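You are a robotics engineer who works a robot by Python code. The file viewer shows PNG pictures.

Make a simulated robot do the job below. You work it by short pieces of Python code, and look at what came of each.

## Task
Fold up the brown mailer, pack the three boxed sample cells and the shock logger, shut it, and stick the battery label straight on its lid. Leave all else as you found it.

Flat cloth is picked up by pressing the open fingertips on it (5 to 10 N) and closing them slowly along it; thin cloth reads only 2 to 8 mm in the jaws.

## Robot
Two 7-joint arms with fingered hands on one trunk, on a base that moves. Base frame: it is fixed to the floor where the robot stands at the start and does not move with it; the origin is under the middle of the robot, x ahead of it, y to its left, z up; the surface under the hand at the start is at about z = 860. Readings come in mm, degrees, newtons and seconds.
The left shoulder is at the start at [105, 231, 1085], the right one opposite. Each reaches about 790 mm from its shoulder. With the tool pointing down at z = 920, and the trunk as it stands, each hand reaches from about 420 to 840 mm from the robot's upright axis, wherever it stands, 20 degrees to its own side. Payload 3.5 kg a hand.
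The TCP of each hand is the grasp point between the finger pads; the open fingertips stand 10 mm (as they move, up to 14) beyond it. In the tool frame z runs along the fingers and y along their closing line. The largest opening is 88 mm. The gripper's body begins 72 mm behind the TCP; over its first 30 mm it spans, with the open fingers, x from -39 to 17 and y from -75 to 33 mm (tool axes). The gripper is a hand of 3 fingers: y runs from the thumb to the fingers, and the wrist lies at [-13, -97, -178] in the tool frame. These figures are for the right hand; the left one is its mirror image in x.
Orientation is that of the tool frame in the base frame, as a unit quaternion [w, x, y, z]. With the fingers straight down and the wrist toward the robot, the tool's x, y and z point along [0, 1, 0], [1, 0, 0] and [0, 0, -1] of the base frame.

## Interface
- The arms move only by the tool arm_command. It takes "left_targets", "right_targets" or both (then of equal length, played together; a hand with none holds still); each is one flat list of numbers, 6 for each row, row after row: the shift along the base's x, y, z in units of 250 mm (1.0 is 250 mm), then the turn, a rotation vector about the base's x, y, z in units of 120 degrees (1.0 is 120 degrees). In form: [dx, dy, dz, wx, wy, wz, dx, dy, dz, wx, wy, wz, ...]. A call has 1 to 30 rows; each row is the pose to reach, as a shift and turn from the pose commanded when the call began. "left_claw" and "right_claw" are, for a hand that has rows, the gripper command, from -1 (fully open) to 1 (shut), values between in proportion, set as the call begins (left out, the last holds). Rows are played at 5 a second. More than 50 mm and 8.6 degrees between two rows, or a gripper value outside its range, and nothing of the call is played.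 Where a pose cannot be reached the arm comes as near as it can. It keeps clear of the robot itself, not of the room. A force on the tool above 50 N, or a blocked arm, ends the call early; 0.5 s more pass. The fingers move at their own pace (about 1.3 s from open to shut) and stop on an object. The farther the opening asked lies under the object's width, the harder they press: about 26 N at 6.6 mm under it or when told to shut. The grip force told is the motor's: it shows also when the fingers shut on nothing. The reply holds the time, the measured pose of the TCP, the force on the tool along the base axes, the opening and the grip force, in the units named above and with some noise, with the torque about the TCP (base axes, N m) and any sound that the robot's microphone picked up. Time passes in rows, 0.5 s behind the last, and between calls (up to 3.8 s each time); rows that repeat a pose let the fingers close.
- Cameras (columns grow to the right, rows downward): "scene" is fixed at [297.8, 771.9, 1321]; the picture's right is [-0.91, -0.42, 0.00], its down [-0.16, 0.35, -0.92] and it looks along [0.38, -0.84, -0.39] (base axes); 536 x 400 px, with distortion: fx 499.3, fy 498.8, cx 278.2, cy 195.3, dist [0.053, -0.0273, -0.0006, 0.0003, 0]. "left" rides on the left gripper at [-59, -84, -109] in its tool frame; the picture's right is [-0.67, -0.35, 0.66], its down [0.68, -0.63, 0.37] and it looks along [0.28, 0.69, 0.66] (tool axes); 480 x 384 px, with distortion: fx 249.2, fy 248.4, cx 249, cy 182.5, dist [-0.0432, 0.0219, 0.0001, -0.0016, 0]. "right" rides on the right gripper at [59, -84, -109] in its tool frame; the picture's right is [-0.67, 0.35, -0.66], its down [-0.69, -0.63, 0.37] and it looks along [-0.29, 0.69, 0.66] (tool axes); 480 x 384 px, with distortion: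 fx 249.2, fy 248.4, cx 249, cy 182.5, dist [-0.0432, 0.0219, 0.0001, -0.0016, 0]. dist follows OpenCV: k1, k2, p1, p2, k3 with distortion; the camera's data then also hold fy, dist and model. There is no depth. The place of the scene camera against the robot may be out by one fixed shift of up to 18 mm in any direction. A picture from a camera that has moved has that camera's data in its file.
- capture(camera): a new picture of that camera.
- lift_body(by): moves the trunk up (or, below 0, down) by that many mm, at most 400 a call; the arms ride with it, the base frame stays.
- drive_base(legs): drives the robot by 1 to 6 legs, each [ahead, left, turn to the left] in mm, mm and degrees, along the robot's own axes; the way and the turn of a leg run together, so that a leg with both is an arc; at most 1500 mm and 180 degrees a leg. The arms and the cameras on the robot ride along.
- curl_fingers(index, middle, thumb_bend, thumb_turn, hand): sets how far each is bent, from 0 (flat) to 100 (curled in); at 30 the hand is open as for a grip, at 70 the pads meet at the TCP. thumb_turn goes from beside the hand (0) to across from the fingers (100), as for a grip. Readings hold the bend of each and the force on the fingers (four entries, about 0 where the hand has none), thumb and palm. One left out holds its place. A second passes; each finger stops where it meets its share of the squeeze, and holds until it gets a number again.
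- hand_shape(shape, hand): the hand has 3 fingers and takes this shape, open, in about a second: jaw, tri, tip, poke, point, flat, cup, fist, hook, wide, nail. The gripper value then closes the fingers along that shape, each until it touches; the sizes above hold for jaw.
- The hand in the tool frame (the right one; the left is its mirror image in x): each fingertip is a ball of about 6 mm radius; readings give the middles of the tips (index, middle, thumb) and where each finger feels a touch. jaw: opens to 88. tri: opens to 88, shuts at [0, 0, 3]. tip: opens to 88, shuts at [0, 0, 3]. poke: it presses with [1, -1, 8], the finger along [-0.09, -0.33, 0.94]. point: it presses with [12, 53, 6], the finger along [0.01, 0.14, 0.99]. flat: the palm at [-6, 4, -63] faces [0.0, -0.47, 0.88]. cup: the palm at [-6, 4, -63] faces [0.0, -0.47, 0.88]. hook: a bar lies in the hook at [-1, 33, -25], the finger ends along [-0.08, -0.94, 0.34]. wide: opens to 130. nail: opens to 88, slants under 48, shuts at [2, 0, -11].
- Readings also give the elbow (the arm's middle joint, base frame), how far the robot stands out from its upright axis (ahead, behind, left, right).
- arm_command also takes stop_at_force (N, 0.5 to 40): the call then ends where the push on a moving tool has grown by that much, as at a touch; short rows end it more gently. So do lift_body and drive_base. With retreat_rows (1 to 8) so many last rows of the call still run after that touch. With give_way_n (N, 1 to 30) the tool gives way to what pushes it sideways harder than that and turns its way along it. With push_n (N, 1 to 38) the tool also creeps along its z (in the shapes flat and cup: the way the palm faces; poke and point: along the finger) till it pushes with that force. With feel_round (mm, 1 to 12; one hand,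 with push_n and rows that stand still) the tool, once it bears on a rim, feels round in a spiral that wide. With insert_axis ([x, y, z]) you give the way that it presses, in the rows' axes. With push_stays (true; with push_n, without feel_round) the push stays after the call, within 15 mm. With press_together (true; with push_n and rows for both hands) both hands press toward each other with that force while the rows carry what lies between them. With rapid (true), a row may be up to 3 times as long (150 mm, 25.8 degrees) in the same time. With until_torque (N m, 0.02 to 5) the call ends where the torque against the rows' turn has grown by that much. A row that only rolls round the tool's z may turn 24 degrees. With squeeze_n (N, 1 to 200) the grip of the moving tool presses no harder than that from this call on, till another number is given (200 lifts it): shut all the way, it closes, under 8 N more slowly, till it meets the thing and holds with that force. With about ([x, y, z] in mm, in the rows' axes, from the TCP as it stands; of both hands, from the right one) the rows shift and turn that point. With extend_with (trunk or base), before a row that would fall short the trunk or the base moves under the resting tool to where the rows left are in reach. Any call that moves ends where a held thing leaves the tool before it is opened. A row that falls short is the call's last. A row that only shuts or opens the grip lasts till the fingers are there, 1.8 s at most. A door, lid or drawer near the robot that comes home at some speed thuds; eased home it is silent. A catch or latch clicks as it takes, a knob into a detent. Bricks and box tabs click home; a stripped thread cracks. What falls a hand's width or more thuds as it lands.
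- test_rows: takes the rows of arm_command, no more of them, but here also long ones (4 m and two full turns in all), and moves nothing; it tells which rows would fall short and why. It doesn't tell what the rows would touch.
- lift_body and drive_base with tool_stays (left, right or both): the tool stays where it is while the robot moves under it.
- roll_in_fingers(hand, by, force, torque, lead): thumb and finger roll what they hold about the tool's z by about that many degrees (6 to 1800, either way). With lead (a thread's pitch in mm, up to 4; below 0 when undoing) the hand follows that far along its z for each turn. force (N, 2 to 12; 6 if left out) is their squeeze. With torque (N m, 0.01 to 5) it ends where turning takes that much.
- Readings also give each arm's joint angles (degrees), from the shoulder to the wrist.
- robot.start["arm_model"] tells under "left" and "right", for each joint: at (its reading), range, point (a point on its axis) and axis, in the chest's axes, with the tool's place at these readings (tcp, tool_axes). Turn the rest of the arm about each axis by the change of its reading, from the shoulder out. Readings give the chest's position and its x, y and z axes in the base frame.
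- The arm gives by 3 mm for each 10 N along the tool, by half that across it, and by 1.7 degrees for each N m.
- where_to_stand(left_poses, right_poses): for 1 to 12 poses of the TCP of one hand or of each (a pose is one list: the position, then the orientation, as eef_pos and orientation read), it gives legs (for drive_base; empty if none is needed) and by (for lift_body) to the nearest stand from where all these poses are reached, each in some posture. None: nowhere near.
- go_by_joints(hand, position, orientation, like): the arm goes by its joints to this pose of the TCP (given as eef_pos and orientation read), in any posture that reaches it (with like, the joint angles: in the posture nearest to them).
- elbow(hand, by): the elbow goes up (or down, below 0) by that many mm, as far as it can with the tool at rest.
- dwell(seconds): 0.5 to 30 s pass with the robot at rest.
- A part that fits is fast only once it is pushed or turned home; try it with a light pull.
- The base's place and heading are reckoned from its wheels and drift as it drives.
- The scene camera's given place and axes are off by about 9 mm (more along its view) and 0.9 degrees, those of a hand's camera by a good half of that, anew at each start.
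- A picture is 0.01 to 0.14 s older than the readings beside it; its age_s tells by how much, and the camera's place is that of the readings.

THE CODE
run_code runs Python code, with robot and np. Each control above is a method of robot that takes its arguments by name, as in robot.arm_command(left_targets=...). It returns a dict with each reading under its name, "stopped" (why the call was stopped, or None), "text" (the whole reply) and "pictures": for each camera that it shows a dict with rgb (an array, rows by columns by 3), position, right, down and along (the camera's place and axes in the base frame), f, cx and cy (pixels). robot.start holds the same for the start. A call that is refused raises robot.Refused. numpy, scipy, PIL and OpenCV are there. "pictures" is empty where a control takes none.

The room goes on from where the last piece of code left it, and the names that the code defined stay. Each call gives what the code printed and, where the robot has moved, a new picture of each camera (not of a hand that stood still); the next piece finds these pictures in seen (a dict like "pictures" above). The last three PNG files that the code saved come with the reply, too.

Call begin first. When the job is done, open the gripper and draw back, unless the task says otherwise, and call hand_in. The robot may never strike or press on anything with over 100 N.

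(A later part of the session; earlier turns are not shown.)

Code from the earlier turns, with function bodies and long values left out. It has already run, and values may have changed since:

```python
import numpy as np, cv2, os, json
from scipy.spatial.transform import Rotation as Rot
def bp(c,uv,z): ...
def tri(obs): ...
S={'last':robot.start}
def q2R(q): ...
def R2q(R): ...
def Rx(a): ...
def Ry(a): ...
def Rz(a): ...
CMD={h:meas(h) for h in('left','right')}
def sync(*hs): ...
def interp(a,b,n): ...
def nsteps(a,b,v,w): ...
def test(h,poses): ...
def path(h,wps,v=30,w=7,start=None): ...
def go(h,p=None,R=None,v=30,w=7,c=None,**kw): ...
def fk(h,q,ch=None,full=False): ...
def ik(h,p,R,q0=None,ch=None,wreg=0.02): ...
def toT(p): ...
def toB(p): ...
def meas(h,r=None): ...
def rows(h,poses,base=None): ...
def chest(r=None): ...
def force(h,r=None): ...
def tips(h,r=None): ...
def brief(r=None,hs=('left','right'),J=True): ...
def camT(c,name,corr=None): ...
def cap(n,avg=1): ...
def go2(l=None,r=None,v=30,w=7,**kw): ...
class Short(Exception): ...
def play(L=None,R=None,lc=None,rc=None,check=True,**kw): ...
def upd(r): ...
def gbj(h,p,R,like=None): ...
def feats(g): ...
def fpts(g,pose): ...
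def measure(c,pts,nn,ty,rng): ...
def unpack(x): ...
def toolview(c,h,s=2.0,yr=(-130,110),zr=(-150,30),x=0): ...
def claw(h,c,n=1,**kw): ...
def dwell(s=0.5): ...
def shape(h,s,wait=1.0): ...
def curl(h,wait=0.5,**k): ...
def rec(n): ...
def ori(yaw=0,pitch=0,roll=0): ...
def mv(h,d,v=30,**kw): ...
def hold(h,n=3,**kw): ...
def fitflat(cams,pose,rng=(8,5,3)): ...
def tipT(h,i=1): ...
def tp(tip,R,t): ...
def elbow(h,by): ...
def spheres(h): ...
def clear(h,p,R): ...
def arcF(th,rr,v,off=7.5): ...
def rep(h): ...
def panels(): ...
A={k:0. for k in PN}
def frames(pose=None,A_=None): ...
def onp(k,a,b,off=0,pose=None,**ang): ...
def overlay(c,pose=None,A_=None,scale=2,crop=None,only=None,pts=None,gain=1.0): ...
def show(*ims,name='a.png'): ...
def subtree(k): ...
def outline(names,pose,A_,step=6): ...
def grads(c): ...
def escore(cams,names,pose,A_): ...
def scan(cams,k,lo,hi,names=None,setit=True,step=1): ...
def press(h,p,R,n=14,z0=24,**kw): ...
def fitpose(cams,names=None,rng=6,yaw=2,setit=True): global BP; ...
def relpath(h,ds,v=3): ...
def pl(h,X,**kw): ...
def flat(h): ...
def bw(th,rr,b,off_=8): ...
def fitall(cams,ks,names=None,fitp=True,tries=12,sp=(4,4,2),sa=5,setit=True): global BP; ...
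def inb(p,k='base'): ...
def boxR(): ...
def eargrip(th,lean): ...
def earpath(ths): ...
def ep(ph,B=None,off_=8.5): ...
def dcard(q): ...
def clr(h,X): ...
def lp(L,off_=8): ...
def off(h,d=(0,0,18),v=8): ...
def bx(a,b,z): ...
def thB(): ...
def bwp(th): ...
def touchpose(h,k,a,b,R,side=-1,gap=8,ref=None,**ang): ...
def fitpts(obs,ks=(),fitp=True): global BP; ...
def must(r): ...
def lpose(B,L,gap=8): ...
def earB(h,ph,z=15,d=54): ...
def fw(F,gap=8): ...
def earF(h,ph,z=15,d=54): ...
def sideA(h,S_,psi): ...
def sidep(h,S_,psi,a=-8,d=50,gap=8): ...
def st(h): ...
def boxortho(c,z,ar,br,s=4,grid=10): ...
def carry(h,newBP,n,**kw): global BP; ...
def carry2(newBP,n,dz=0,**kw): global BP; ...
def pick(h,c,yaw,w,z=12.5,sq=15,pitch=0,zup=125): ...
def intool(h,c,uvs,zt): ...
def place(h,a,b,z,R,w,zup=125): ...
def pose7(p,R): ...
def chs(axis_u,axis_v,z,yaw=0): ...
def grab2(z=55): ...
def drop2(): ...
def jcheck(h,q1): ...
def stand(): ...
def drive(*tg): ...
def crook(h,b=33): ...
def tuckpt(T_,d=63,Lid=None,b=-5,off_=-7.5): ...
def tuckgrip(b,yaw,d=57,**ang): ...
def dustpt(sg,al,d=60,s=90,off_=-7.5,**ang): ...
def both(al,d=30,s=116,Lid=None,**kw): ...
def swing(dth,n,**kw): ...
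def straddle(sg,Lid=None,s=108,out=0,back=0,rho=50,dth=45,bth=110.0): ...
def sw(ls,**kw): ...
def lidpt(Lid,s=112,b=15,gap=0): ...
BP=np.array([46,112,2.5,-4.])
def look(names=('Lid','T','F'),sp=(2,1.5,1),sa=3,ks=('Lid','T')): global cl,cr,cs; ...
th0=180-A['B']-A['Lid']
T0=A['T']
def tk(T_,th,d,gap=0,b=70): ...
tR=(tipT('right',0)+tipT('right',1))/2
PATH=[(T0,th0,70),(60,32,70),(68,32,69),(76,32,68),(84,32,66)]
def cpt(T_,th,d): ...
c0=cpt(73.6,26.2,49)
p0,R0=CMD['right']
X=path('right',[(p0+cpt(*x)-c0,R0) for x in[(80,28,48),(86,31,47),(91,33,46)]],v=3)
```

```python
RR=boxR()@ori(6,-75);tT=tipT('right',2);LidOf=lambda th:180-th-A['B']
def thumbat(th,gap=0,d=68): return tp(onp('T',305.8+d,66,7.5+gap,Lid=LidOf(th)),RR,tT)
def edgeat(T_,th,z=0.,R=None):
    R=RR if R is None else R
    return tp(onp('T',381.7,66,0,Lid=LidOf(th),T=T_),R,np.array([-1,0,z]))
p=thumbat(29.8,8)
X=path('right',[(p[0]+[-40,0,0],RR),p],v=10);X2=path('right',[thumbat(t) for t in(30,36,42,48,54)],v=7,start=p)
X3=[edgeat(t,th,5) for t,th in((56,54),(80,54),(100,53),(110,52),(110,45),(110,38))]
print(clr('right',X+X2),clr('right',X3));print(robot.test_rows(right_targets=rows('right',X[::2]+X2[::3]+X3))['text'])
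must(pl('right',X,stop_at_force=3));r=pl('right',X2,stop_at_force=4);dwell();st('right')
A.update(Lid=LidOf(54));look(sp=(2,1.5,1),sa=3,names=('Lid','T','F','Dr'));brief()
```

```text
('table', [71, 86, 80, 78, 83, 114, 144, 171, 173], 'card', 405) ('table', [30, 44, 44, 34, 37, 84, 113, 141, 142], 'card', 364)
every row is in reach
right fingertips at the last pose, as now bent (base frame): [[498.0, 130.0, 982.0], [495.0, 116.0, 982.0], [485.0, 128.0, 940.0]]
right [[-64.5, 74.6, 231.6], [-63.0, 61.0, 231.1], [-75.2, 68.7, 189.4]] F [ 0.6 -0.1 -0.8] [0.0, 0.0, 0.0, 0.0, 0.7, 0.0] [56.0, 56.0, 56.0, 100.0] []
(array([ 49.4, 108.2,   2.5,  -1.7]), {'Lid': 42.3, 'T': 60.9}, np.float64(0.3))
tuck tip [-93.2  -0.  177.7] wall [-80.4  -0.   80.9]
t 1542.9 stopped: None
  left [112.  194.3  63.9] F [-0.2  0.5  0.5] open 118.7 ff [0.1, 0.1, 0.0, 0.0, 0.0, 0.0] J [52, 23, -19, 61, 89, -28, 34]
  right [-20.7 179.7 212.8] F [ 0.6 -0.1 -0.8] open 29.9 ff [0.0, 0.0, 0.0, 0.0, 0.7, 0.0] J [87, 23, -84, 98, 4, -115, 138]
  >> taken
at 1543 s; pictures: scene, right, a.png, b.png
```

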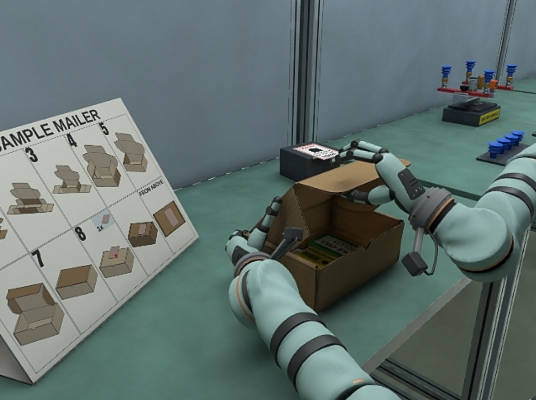

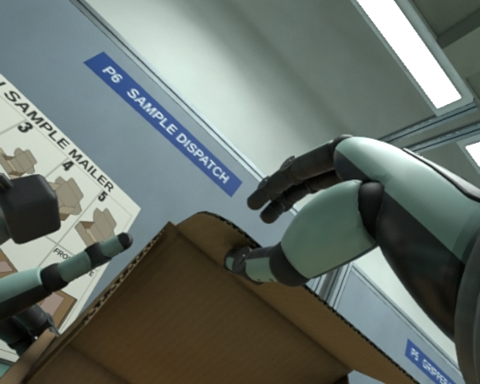

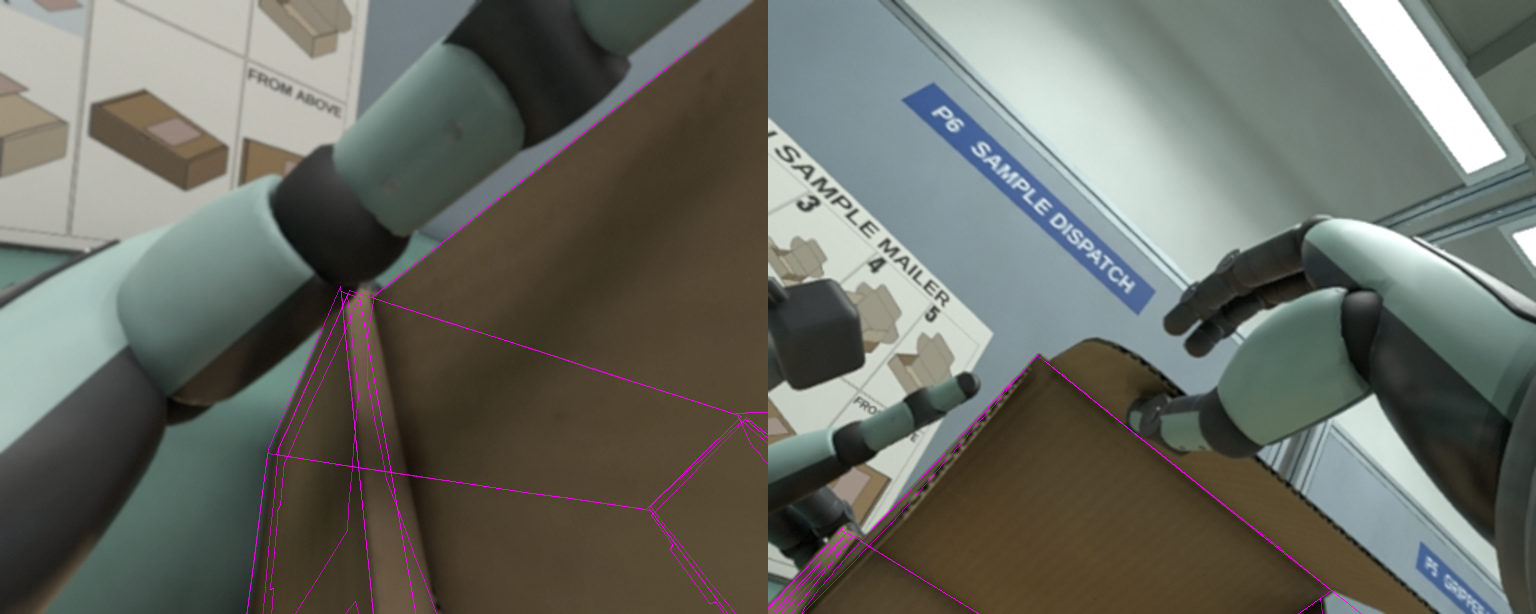

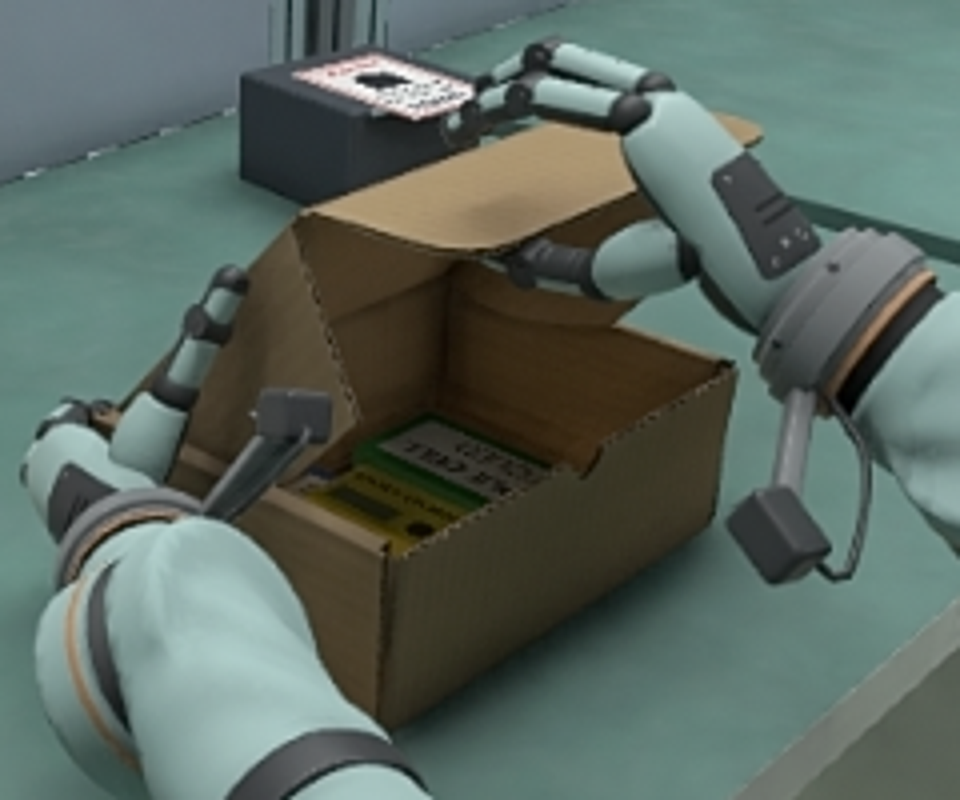

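```python
go('right',*edgeat(54,49,-3),v=5);dwell();st('right')
A.update(T=53,Lid=LidOf(49));look(sp=(1,1,.5),sa=3,names=('Lid','T','F','Dr'))
p,R=meas('right');print('edge in tool',(R.T@(onp('T',381.7,66)-p)).round(1))
```

```text
right [[-83.0, 73.8, 205.8], [-81.7, 60.2, 205.3], [-93.8, 68.1, 163.6]] F [-1.1  0.1  0.4] [0.0, 0.0, 0.1, 0.0, 0.0, 0.1] [56.0, 56.0, 56.0, 100.0] []
(array([ 51.7, 107. ,   2.5,  -2. ]), {'Lid': 43.3, 'T': 47.3}, np.float64(0.4))
tuck tip [-96.7   0.  192.7] wall [-80.4  -0.   80.9]
edge in tool [-2.4  5.6 -4.9]
at 1545 s; pictures: scene, right, a.png, b.png
```

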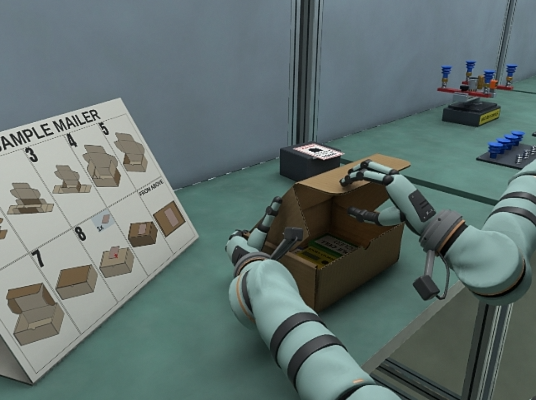

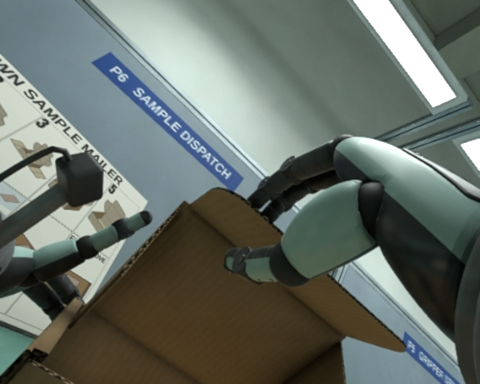

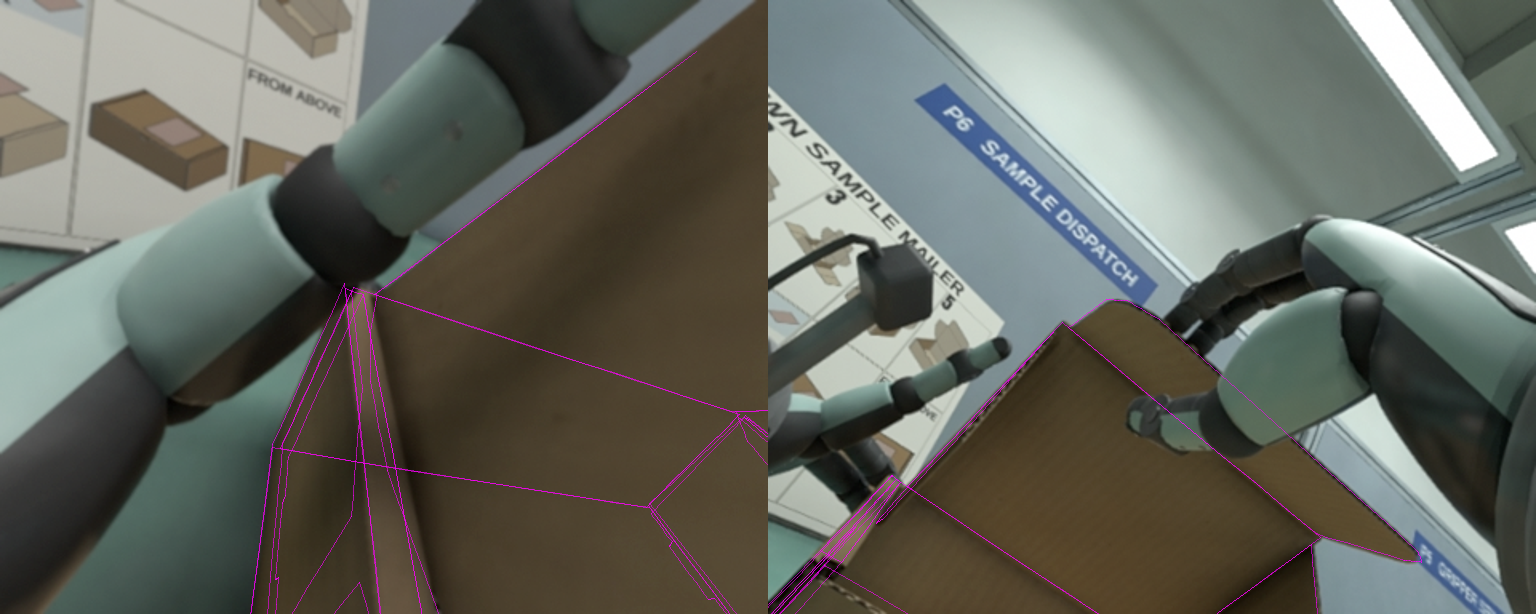

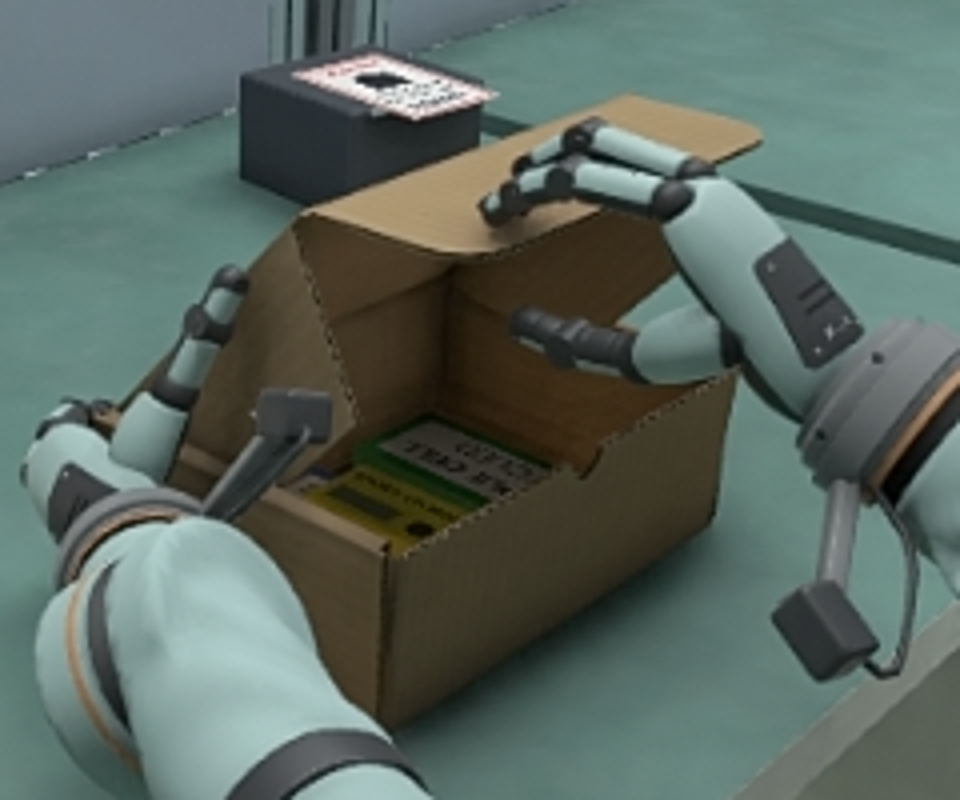

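```python
def pinchat(T_,th,d=68,pit=None):
    R=boxR()@ori(6,np.interp(T_,[47,100],[-75,-82]) if pit is None else pit)
    return tp(onp('T',305.8+d,66,0,Lid=LidOf(th),T=T_),R,np.array([-1,0,3.]))
go('right',*pinchat(47.3,48.1),v=4);claw('right',1,9,squeeze_n=9);st('right')
X=path('right',[pinchat(*x) for x in((55,50),(65,52),(75,53),(85,53))],v=5)
print(clr('right',X+[pinchat(112,53,74)]))
r=pl('right',X,stop_at_force=9);st('left');st('right')
A.update(T=83,Lid=LidOf(53));look(sp=(2,1,1),sa=3,names=('Lid','T','F','Dr'))
p,R=meas('right');print('edge in tool',(R.T@(onp('T',381.7,66)-p)).round(1),S['last']['right_opening'])
```

```text
right [[-88.7, 72.0, 194.9], [-88.3, 58.4, 196.7], [-92.6, 66.7, 184.4]] F [-0.1  0.1  0.6] [8.7, 0.8, 0.1, 0.1, 9.3, 0.0] [69.0, 71.0, 68.0, 100.0] []
('table', [49, 61, 64, 40, 28, 108, 140, 169, 171], 'card', 362)
left [[86.1, 91.8, 69.6], [84.7, 97.1, 57.1], [-1.4, 121.4, 168.4]] F [5.  1.3 0.6] [3.6, 1.9, 0.0, 0.0, 0.0, 0.0] [49.0, 51.0, 0.0, 1.0] []
right [[-70.1, 71.3, 168.0], [-69.4, 57.2, 170.0], [-71.9, 66.5, 152.2]] F [-6.  -1.1  4.8] [9.0, 14.0, 0.0, 0.0, 14.3, 0.1] [70.0, 71.0, 68.0, 100.0] []
(array([ 49.4, 107.3,   2.5,  -0.6]), {'Lid': 38.3, 'T': 87.6}, np.float64(0.4))
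tuck tip [-73.4   0.  156.6] wall [-80.4  -0.   80.9]
edge in tool [ -1.3 -10.   -2.8] 0.3
at 1552 s; pictures: scene, right, a.png, b.png
```

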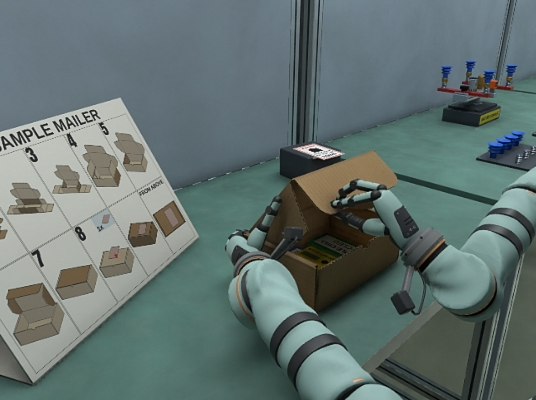

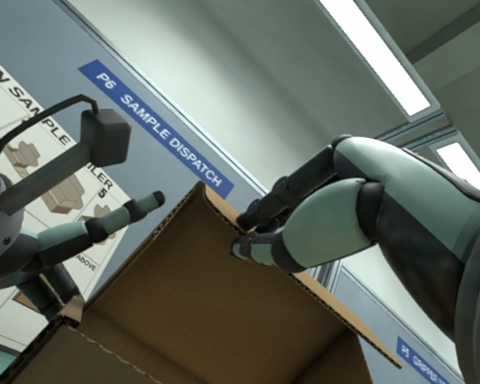

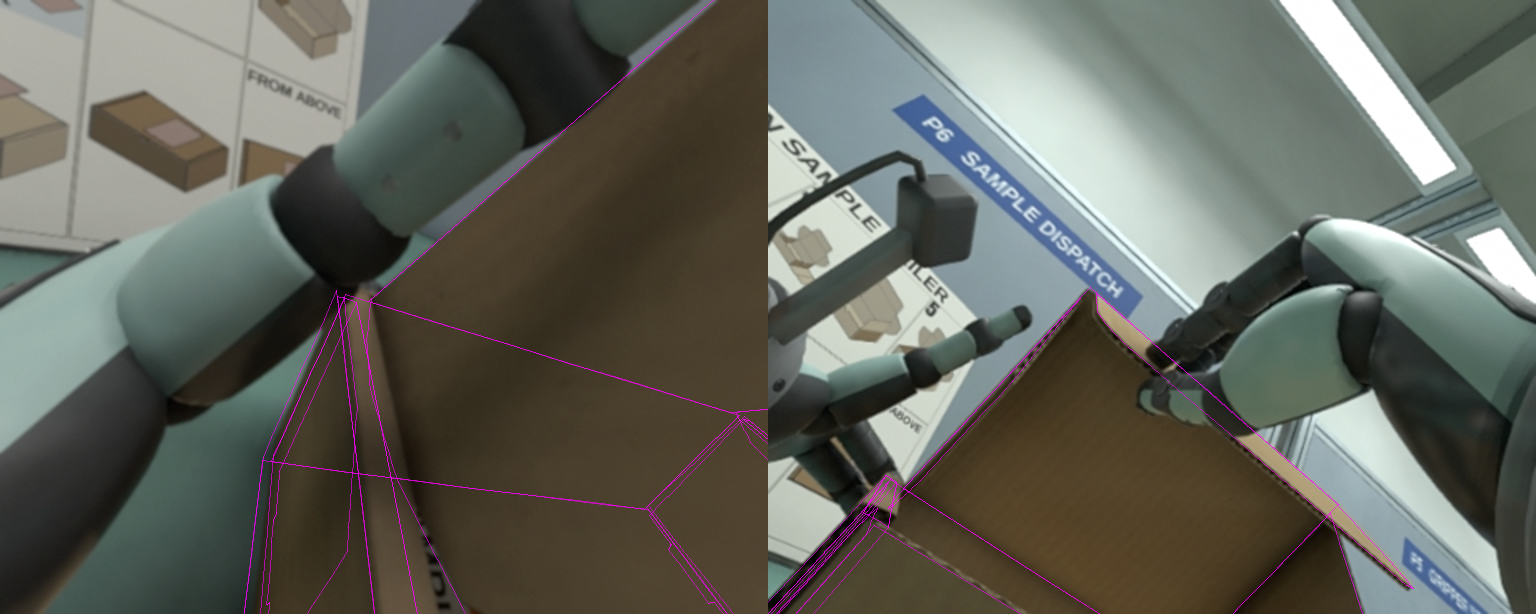

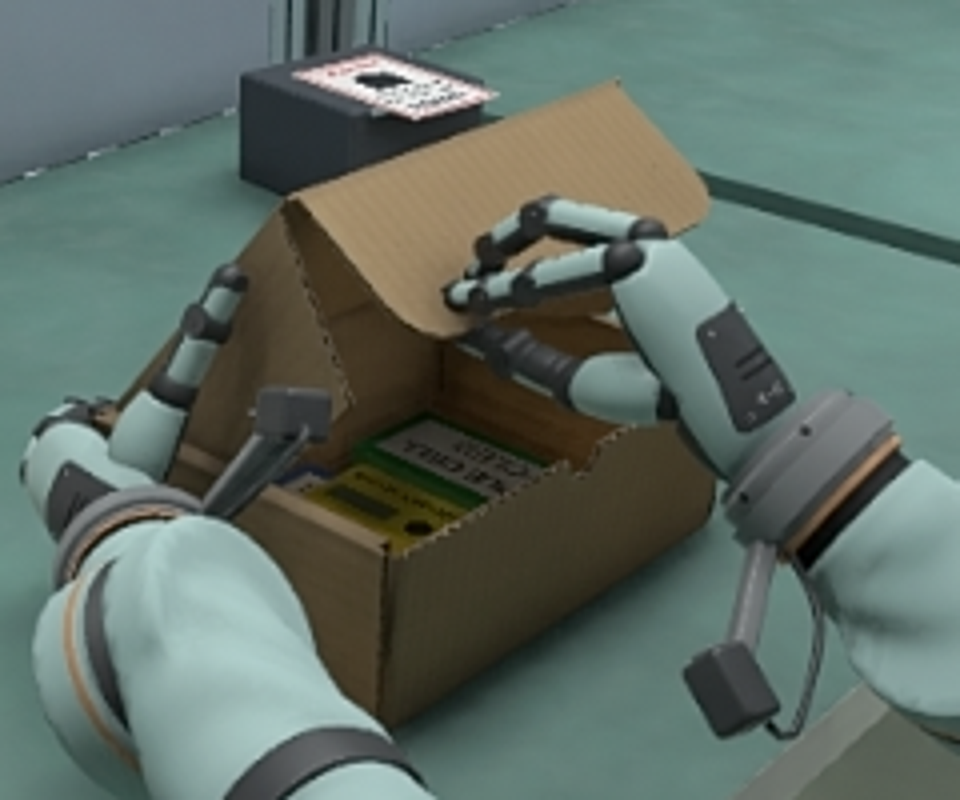

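```python
claw('right',0.86,5);dwell();st('right');st('left');print(S['last']['right_fingertips'],S['last']['right_opening'])
tF=(tipT('right',0)+tipT('right',1))/2
def faceat(T_,th,d=65,pit=-82,t=None):
    R=boxR()@ori(6,pit)
    return tp(onp('T',305.8+d,64,-7.5,Lid=LidOf(th),T=T_),R,tF if t is None else t)
print(faceat(85,53,67,-80)[0]-CMD['right'][0])
X=path('right',[faceat(*x) for x in((92,53,66),(100,53,65),(108,53,65))],v=4);print(clr('right',X))
r=pl('right',X,stop_at_force=9);st('left');st('right')
A.update(T=104,Lid=LidOf(52));look(sp=(2,1,1),sa=3,names=('Lid','T','F','Dr'))
p,R=meas('right');print('edge in tool',(R.T@(onp('T',381.7,66)-p)).round(1),S['last']['right_opening'])
```

```text
right [[-63.3, 73.9, 170.5], [-61.9, 59.4, 172.9], [-65.6, 67.6, 153.3]] F [-3.2 -0.8  2.6] [2.1, 5.3, 0.0, 0.1, 4.4, 0.0] [70.0, 68.0, 67.0, 100.0] []
left [[88.7, 89.2, 69.1], [88.4, 93.6, 58.5], [3.8, 120.8, 168.5]] F [4.9 1.1 1.8] [3.6, 1.0, 0.0, 0.1, 0.0, 0.0] [50.0, 51.0, 0.0, 1.0] []
[[5.6, 6.5, 3.1], [-8.9, 9.0, 3.0], [-0.5, -10.9, 3.3]] 6.5
[-8.57010674 -2.8414225  -0.73232475]
('table', [56, 68, 71, 49, 39, 115, 146, 176, 178], 'card', 376)
left [[89.6, 89.9, 66.6], [88.9, 92.7, 56.3], [3.7, 120.4, 168.3]] F [2.1 0.  1.2] [2.5, 1.0, 0.0, 0.0, 0.0, 0.0] [49.0, 51.0, 0.0, 1.0] []
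right [[-58.2, 70.4, 148.5], [-53.1, 55.9, 154.9], [-59.4, 65.0, 133.4]] F [-3.6 -0.6  0.9] [1.1, 3.6, 0.1, 0.0, 3.3, 0.0] [71.0, 64.0, 66.0, 100.0] []
(array([ 52.5, 106.1,   2.5,   0.4]), {'Lid': 40.9, 'T': 103.6}, np.float64(0.37))
tuck tip [-61.8   0.  134.7] wall [-80.4  -0.   80.9]
edge in tool [-1.2 -9.2  0.9] 8.1
at 1557 s; pictures: scene, right, a.png, b.png
```

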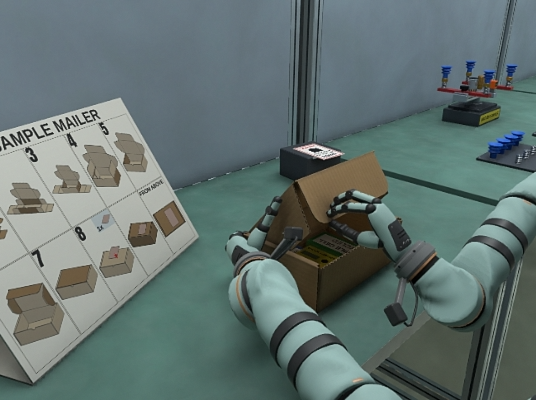

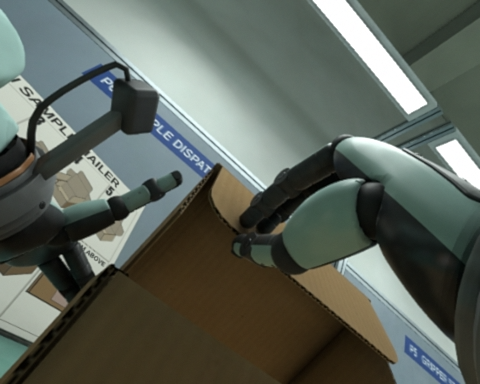

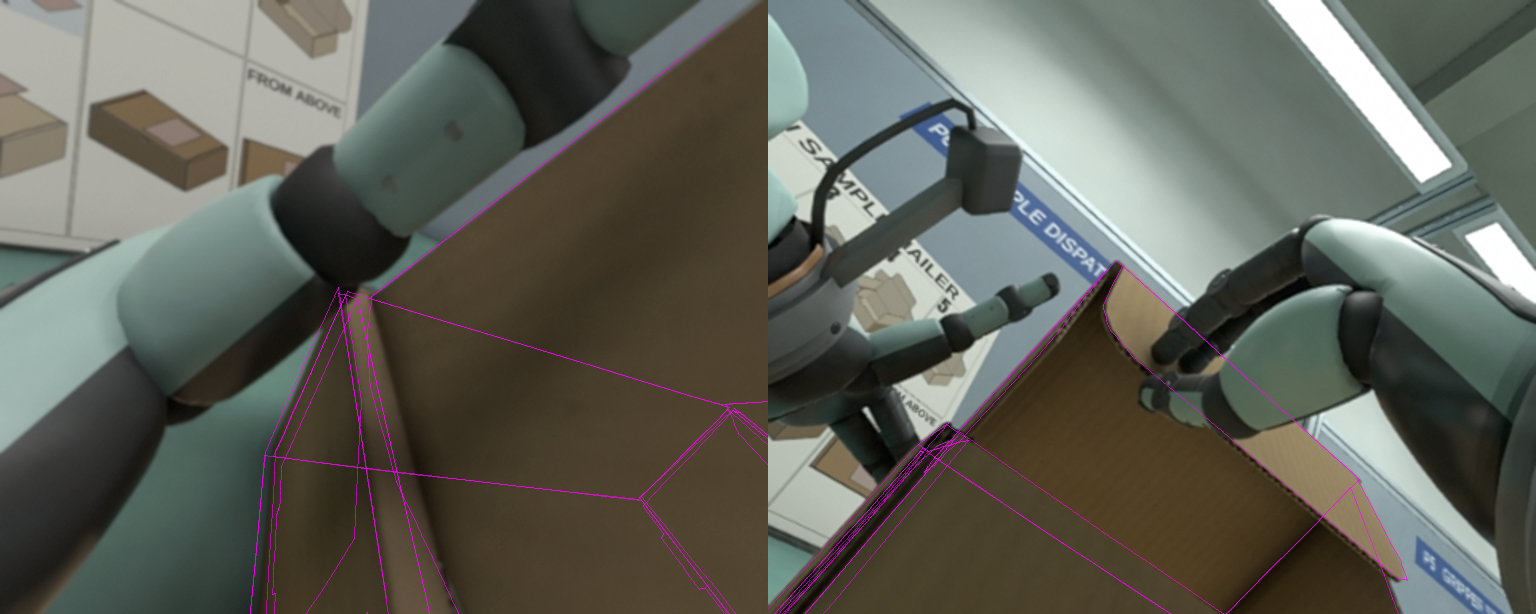

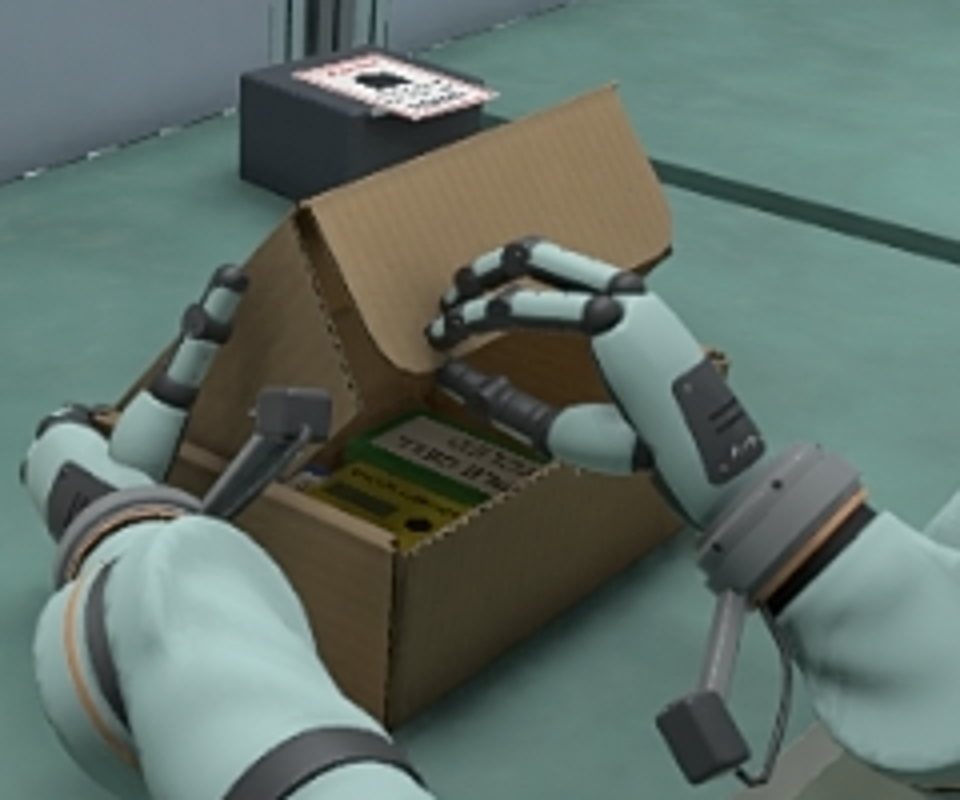

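```python
tF=(tipT('right',0)+tipT('right',1))/2
F0=CMD['right'][0]+CMD['right'][1]@tF
X=path('right',[tp(F0+boxR()@[1.5,0,1],boxR()@ori(4,-62),tF)],v=5,w=5)
r=pl('right',X);st('right')
curl('right',thumb_bend=5,wait=0);st('right')
curl('right',thumb_bend=5,wait=0);st('right');st('left')
A.update(T=103,Lid=LidOf(47));look(sp=(2,1,1),sa=3,names=('Lid','T','F','Dr'))
```

```text
STOPPED stopped in row 5 (right hand): the held thing left the tool; the commanded pose is now the measured one
t 1558.7 stopped: stopped in row 5 (right hand): the held thing left the tool; the commanded pose is now the measured one
  left [111.7 196.7  65.2] F [4.2 0.4 0.9] open 119.7 ff [2.5, 1.6, 0.0, 0.0, 0.0, 0.0] J [52, 23, -19, 61, 89, -28, 34]
  right [ -8.6 174.3 146.3] F [-2.9  0.6  0.2] open 5.5 ff [0.0, 2.0, 0.2, 0.0, 0.3, 0.1] J [85, 24, -86, 96, 12, -109, 138]
  >> stopped in row 5 (right hand): the held thing left the tool; the commanded pose is now the measured one
Traceback (most recent call last):
  File "code178", line 4, in <module>
    r=pl('right',X);st('right')
  File "code39", line 4, in pl
    def pl(h,X,**kw): return play(L=X,**kw) if h=='left' else play(R=X,**kw)
                                                              ~~~~^^^^^^^^^^
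  File "code11", line 31, in play
    if 'stop_at_force' not in kw: brief(r);raise Short('stopped')
                                           ^^^^^^^^^^^^^^^^^^^^^^
Short: stopped
at 1559 s; pictures: scene, right
```

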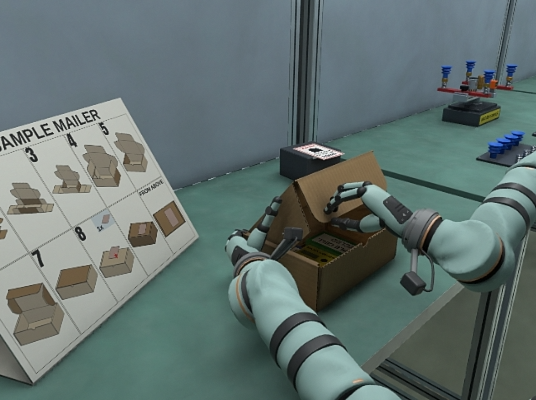

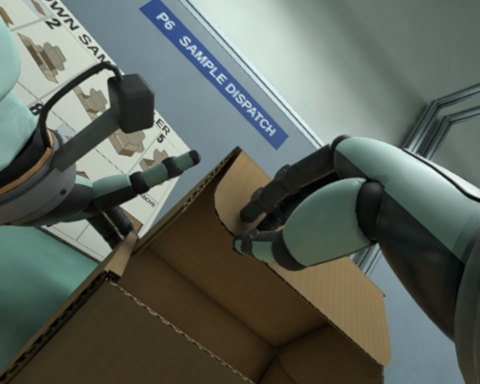

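```python
sync('right');st('right');print(Rot.from_matrix((boxR()@ori(4,-62)).T@CMD['right'][1]).as_rotvec(degrees=True))
curl('right',thumb_bend=5,wait=0);st('right')
if S['last']['right_bend'][2]>12: curl('right',thumb_bend=5,wait=0);st('right')
st('left')
A.update(T=103,Lid=LidOf(48));look(sp=(2,1,1),sa=3,names=('Lid','T','F','Dr'))
```

```text
right [[-54.3, 73.7, 151.9], [-53.8, 59.3, 150.5], [-62.8, 69.0, 134.6]] F [-2.9  0.6  0.2] [0.0, 2.0, 0.2, 0.0, 0.3, 0.1] [67.0, 69.0, 68.0, 100.0] []
[ 0.13817109 -0.21565267  0.20056573]
right [[-55.9, 72.8, 153.5], [-53.5, 58.1, 154.3], [-86.0, 60.0, 102.0]] F [-2.3  1.1  1.2] [0.0, 2.2, 0.0, 0.0, 0.1, 0.0] [67.0, 66.0, 22.0, 100.0] []
right [[-55.8, 72.9, 153.4], [-53.3, 58.1, 154.2], [-94.4, 58.9, 95.2]] F [-2.  -0.4  0.2] [0.0, 2.0, 0.0, 0.0, 0.0, 0.1] [67.0, 66.0, 12.0, 100.0] []
left [[86.8, 89.6, 69.2], [86.0, 94.4, 55.3], [1.0, 122.2, 167.1]] F [ 2.   0.4 -0.3] [0.2, 1.2, 0.0, 0.0, 0.1, 0.0] [50.0, 51.0, 0.0, 1.0] []
(array([ 55.4, 103.5,   2.5,   1.4]), {'Lid': 41.6, 'T': 104.0}, np.float64(0.39))
tuck tip [-62.   -0.  132.7] wall [-80.4   0.   80.9]
at 1561 s; pictures: scene, right, a.png, b.png
```

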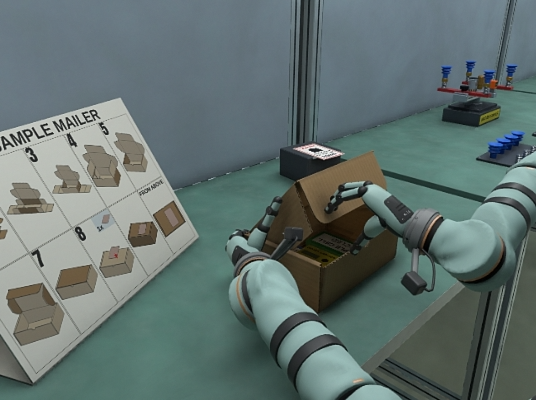

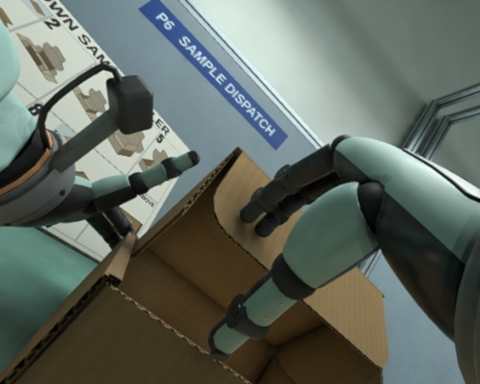

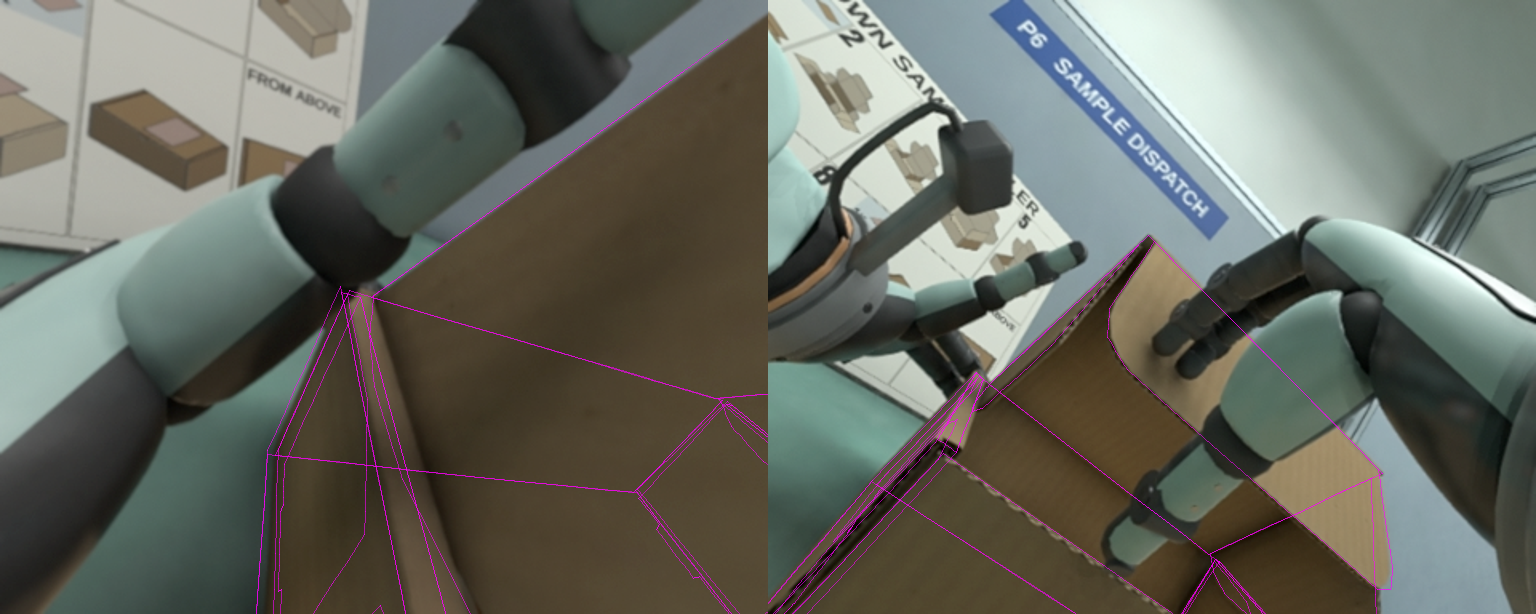

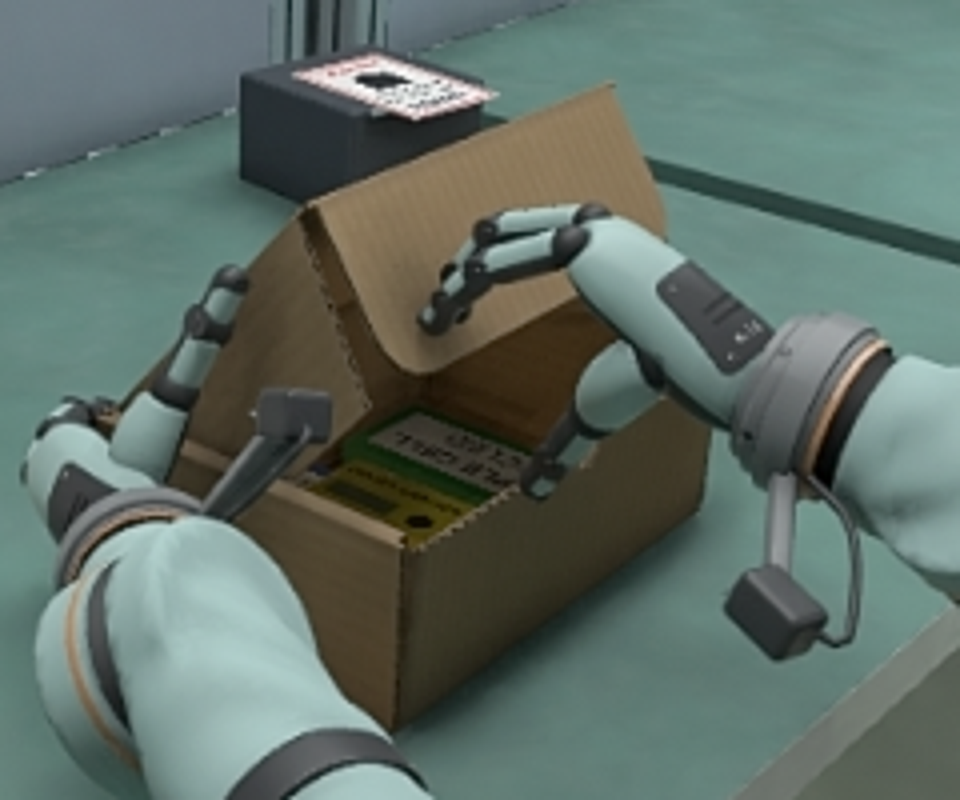

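```python
sync('right');tF=(tipT('right',0)+tipT('right',1))/2;p0,R0=CMD['right'];F0=p0+R0@tF
H=onp('B',157,0);ax=boxR()@np.array([0,-1.,0])
X=[tp(H+cv2.Rodrigues(ax*np.radians(d))[0]@(F0-H),R0,tF) for d in np.linspace(0,23.5,16)[1:]]
print(inb(F0),inb(X[-1][0]+R0@tF),clr('right',X))
r=pl('right',X,stop_at_force=6);st('right');st('left')
A.update(T=103,Lid=LidOf(26));look(sp=(2,1,1),sa=2,names=('Lid','T','F'))
```

```text
[-56.15804898  69.18035488 153.79773182] [-74.19275982  69.18035488  94.05614816] ('table', [52, 68, 59, 62, 71, 90, 114, 137, 139], 'card', 364)
right [[-74.5, 76.5, 93.9], [-72.2, 61.7, 94.7], [-114.1, 62.0, 35.3]] F [-0.7  1.2  1.4] [0.1, 1.9, 0.0, 0.0, 0.0, 0.0] [67.0, 65.0, 8.0, 100.0] []
left [[85.3, 91.3, 69.3], [84.9, 94.9, 53.4], [0.4, 124.9, 167.2]] F [ 1.4 -0.5  0.5] [0.1, 1.2, 0.1, 0.0, 0.0, 0.0] [50.0, 51.0, 0.0, 1.0] []
(array([ 56.3, 102.8,   2.5,   1.5]), {'Lid': 62.8, 'T': 103.7}, np.float64(0.38))
tuck tip [-71.8   0.   78.5] wall [-80.4   0.   80.9]
at 1565 s; pictures: scene, right, a.png, b.png
```

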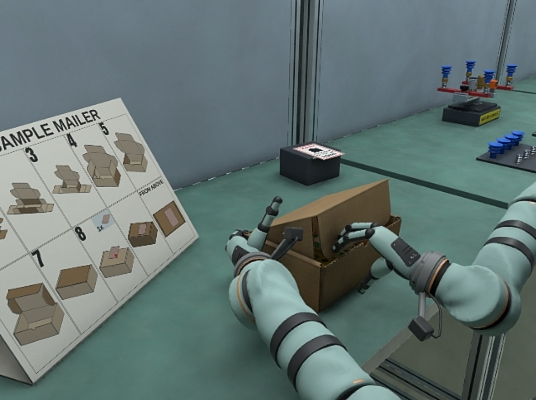

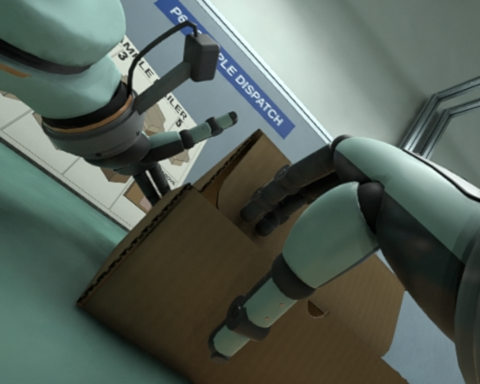

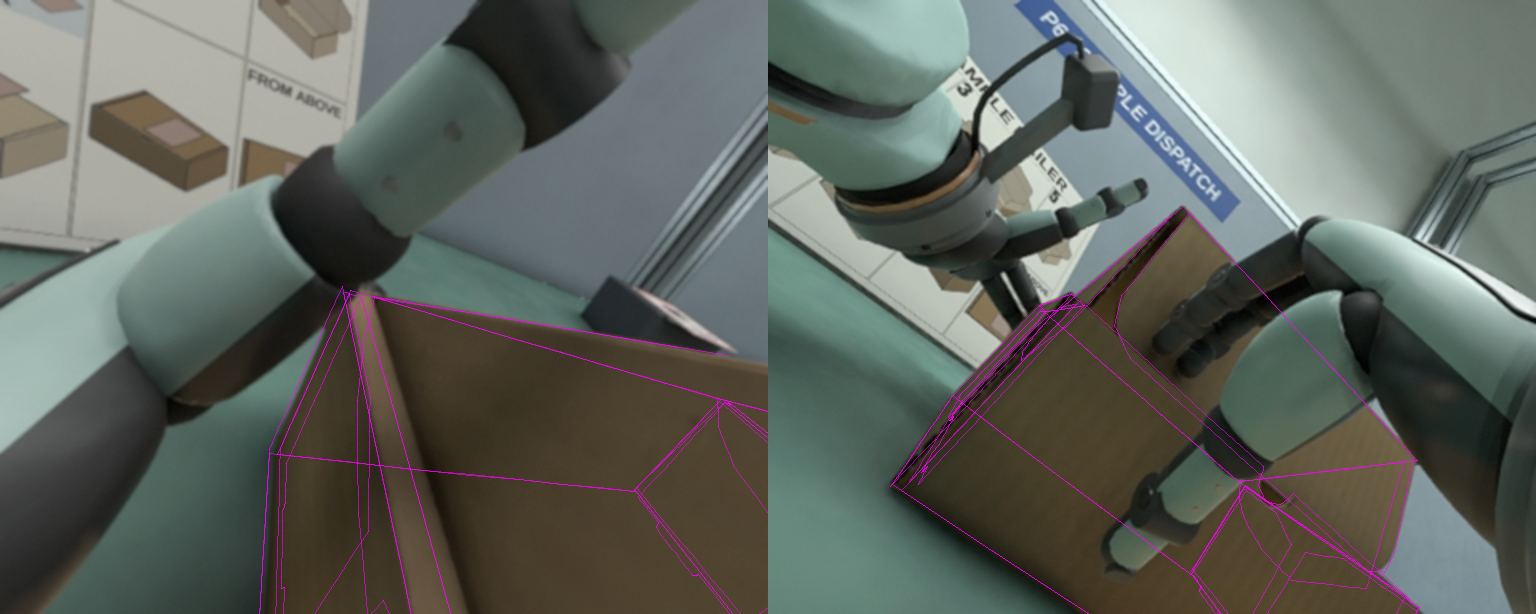

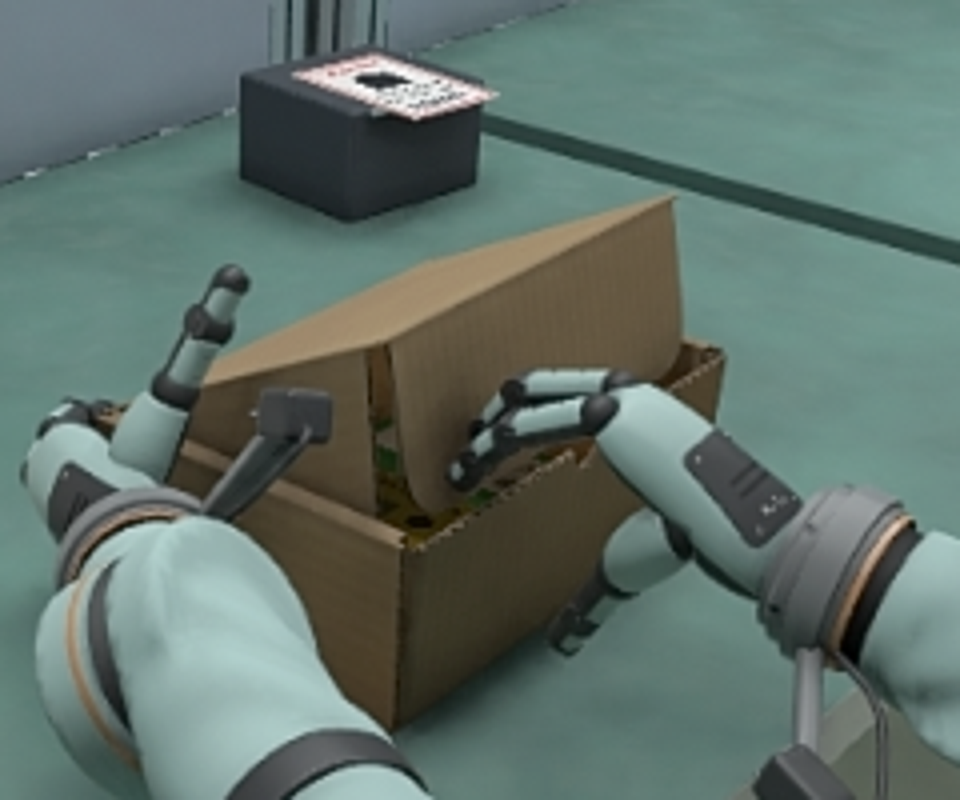

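```python
for tt in(15,25,35,42):
    curl('left',thumb_turn=tt,wait=0);st('left')
st('right')
A.update(T=103,Lid=LidOf(26));look(sp=(2,1,1),sa=2,names=('Lid','T','F'))
```

```text
left [[84.8, 91.6, 69.2], [83.1, 96.6, 52.0], [0.3, 107.9, 156.9]] F [ 1.6 -1.7 -0.5] [0.1, 1.4, 0.0, 0.0, 0.0, 0.1] [50.0, 51.0, 12.0, 15.0] []
left [[84.6, 91.6, 68.9], [84.5, 95.9, 51.8], [-5.2, 100.9, 148.0]] F [0.3 0.7 0.1] [0.2, 0.2, 0.0, 0.0, 0.1, 0.0] [50.0, 50.0, 1.0, 23.0] []
left [[86.0, 92.0, 71.0], [84.2, 95.2, 55.7], [-8.5, 94.5, 137.6]] F [1.4 1.5 0.6] [0.2, 1.6, 0.0, 0.0, 0.5, 0.1] [50.0, 51.0, 0.0, 39.0] []
left [[85.3, 92.9, 70.2], [85.7, 96.1, 54.9], [-8.5, 93.2, 136.8]] F [-0.3 -0.1  0.5] [0.3, 0.5, 0.0, 0.0, 0.5, 0.0] [50.0, 50.0, 0.0, 40.0] []
right [[-75.2, 77.5, 93.9], [-73.3, 63.9, 93.6], [-115.6, 62.4, 34.1]] F [-1.6 -1.   0.4] [0.5, 1.5, 0.0, 0.0, 0.0, 0.0] [67.0, 67.0, 6.0, 100.0] []
(array([ 58.2, 102.6,   2.5,   2. ]), {'Lid': 67.2, 'T': 96.4}, np.float64(0.35))
tuck tip [-80.5  -0.   69.4] wall [-80.4   0.   80.9]
at 1570 s; pictures: scene, left, a.png, b.png
```

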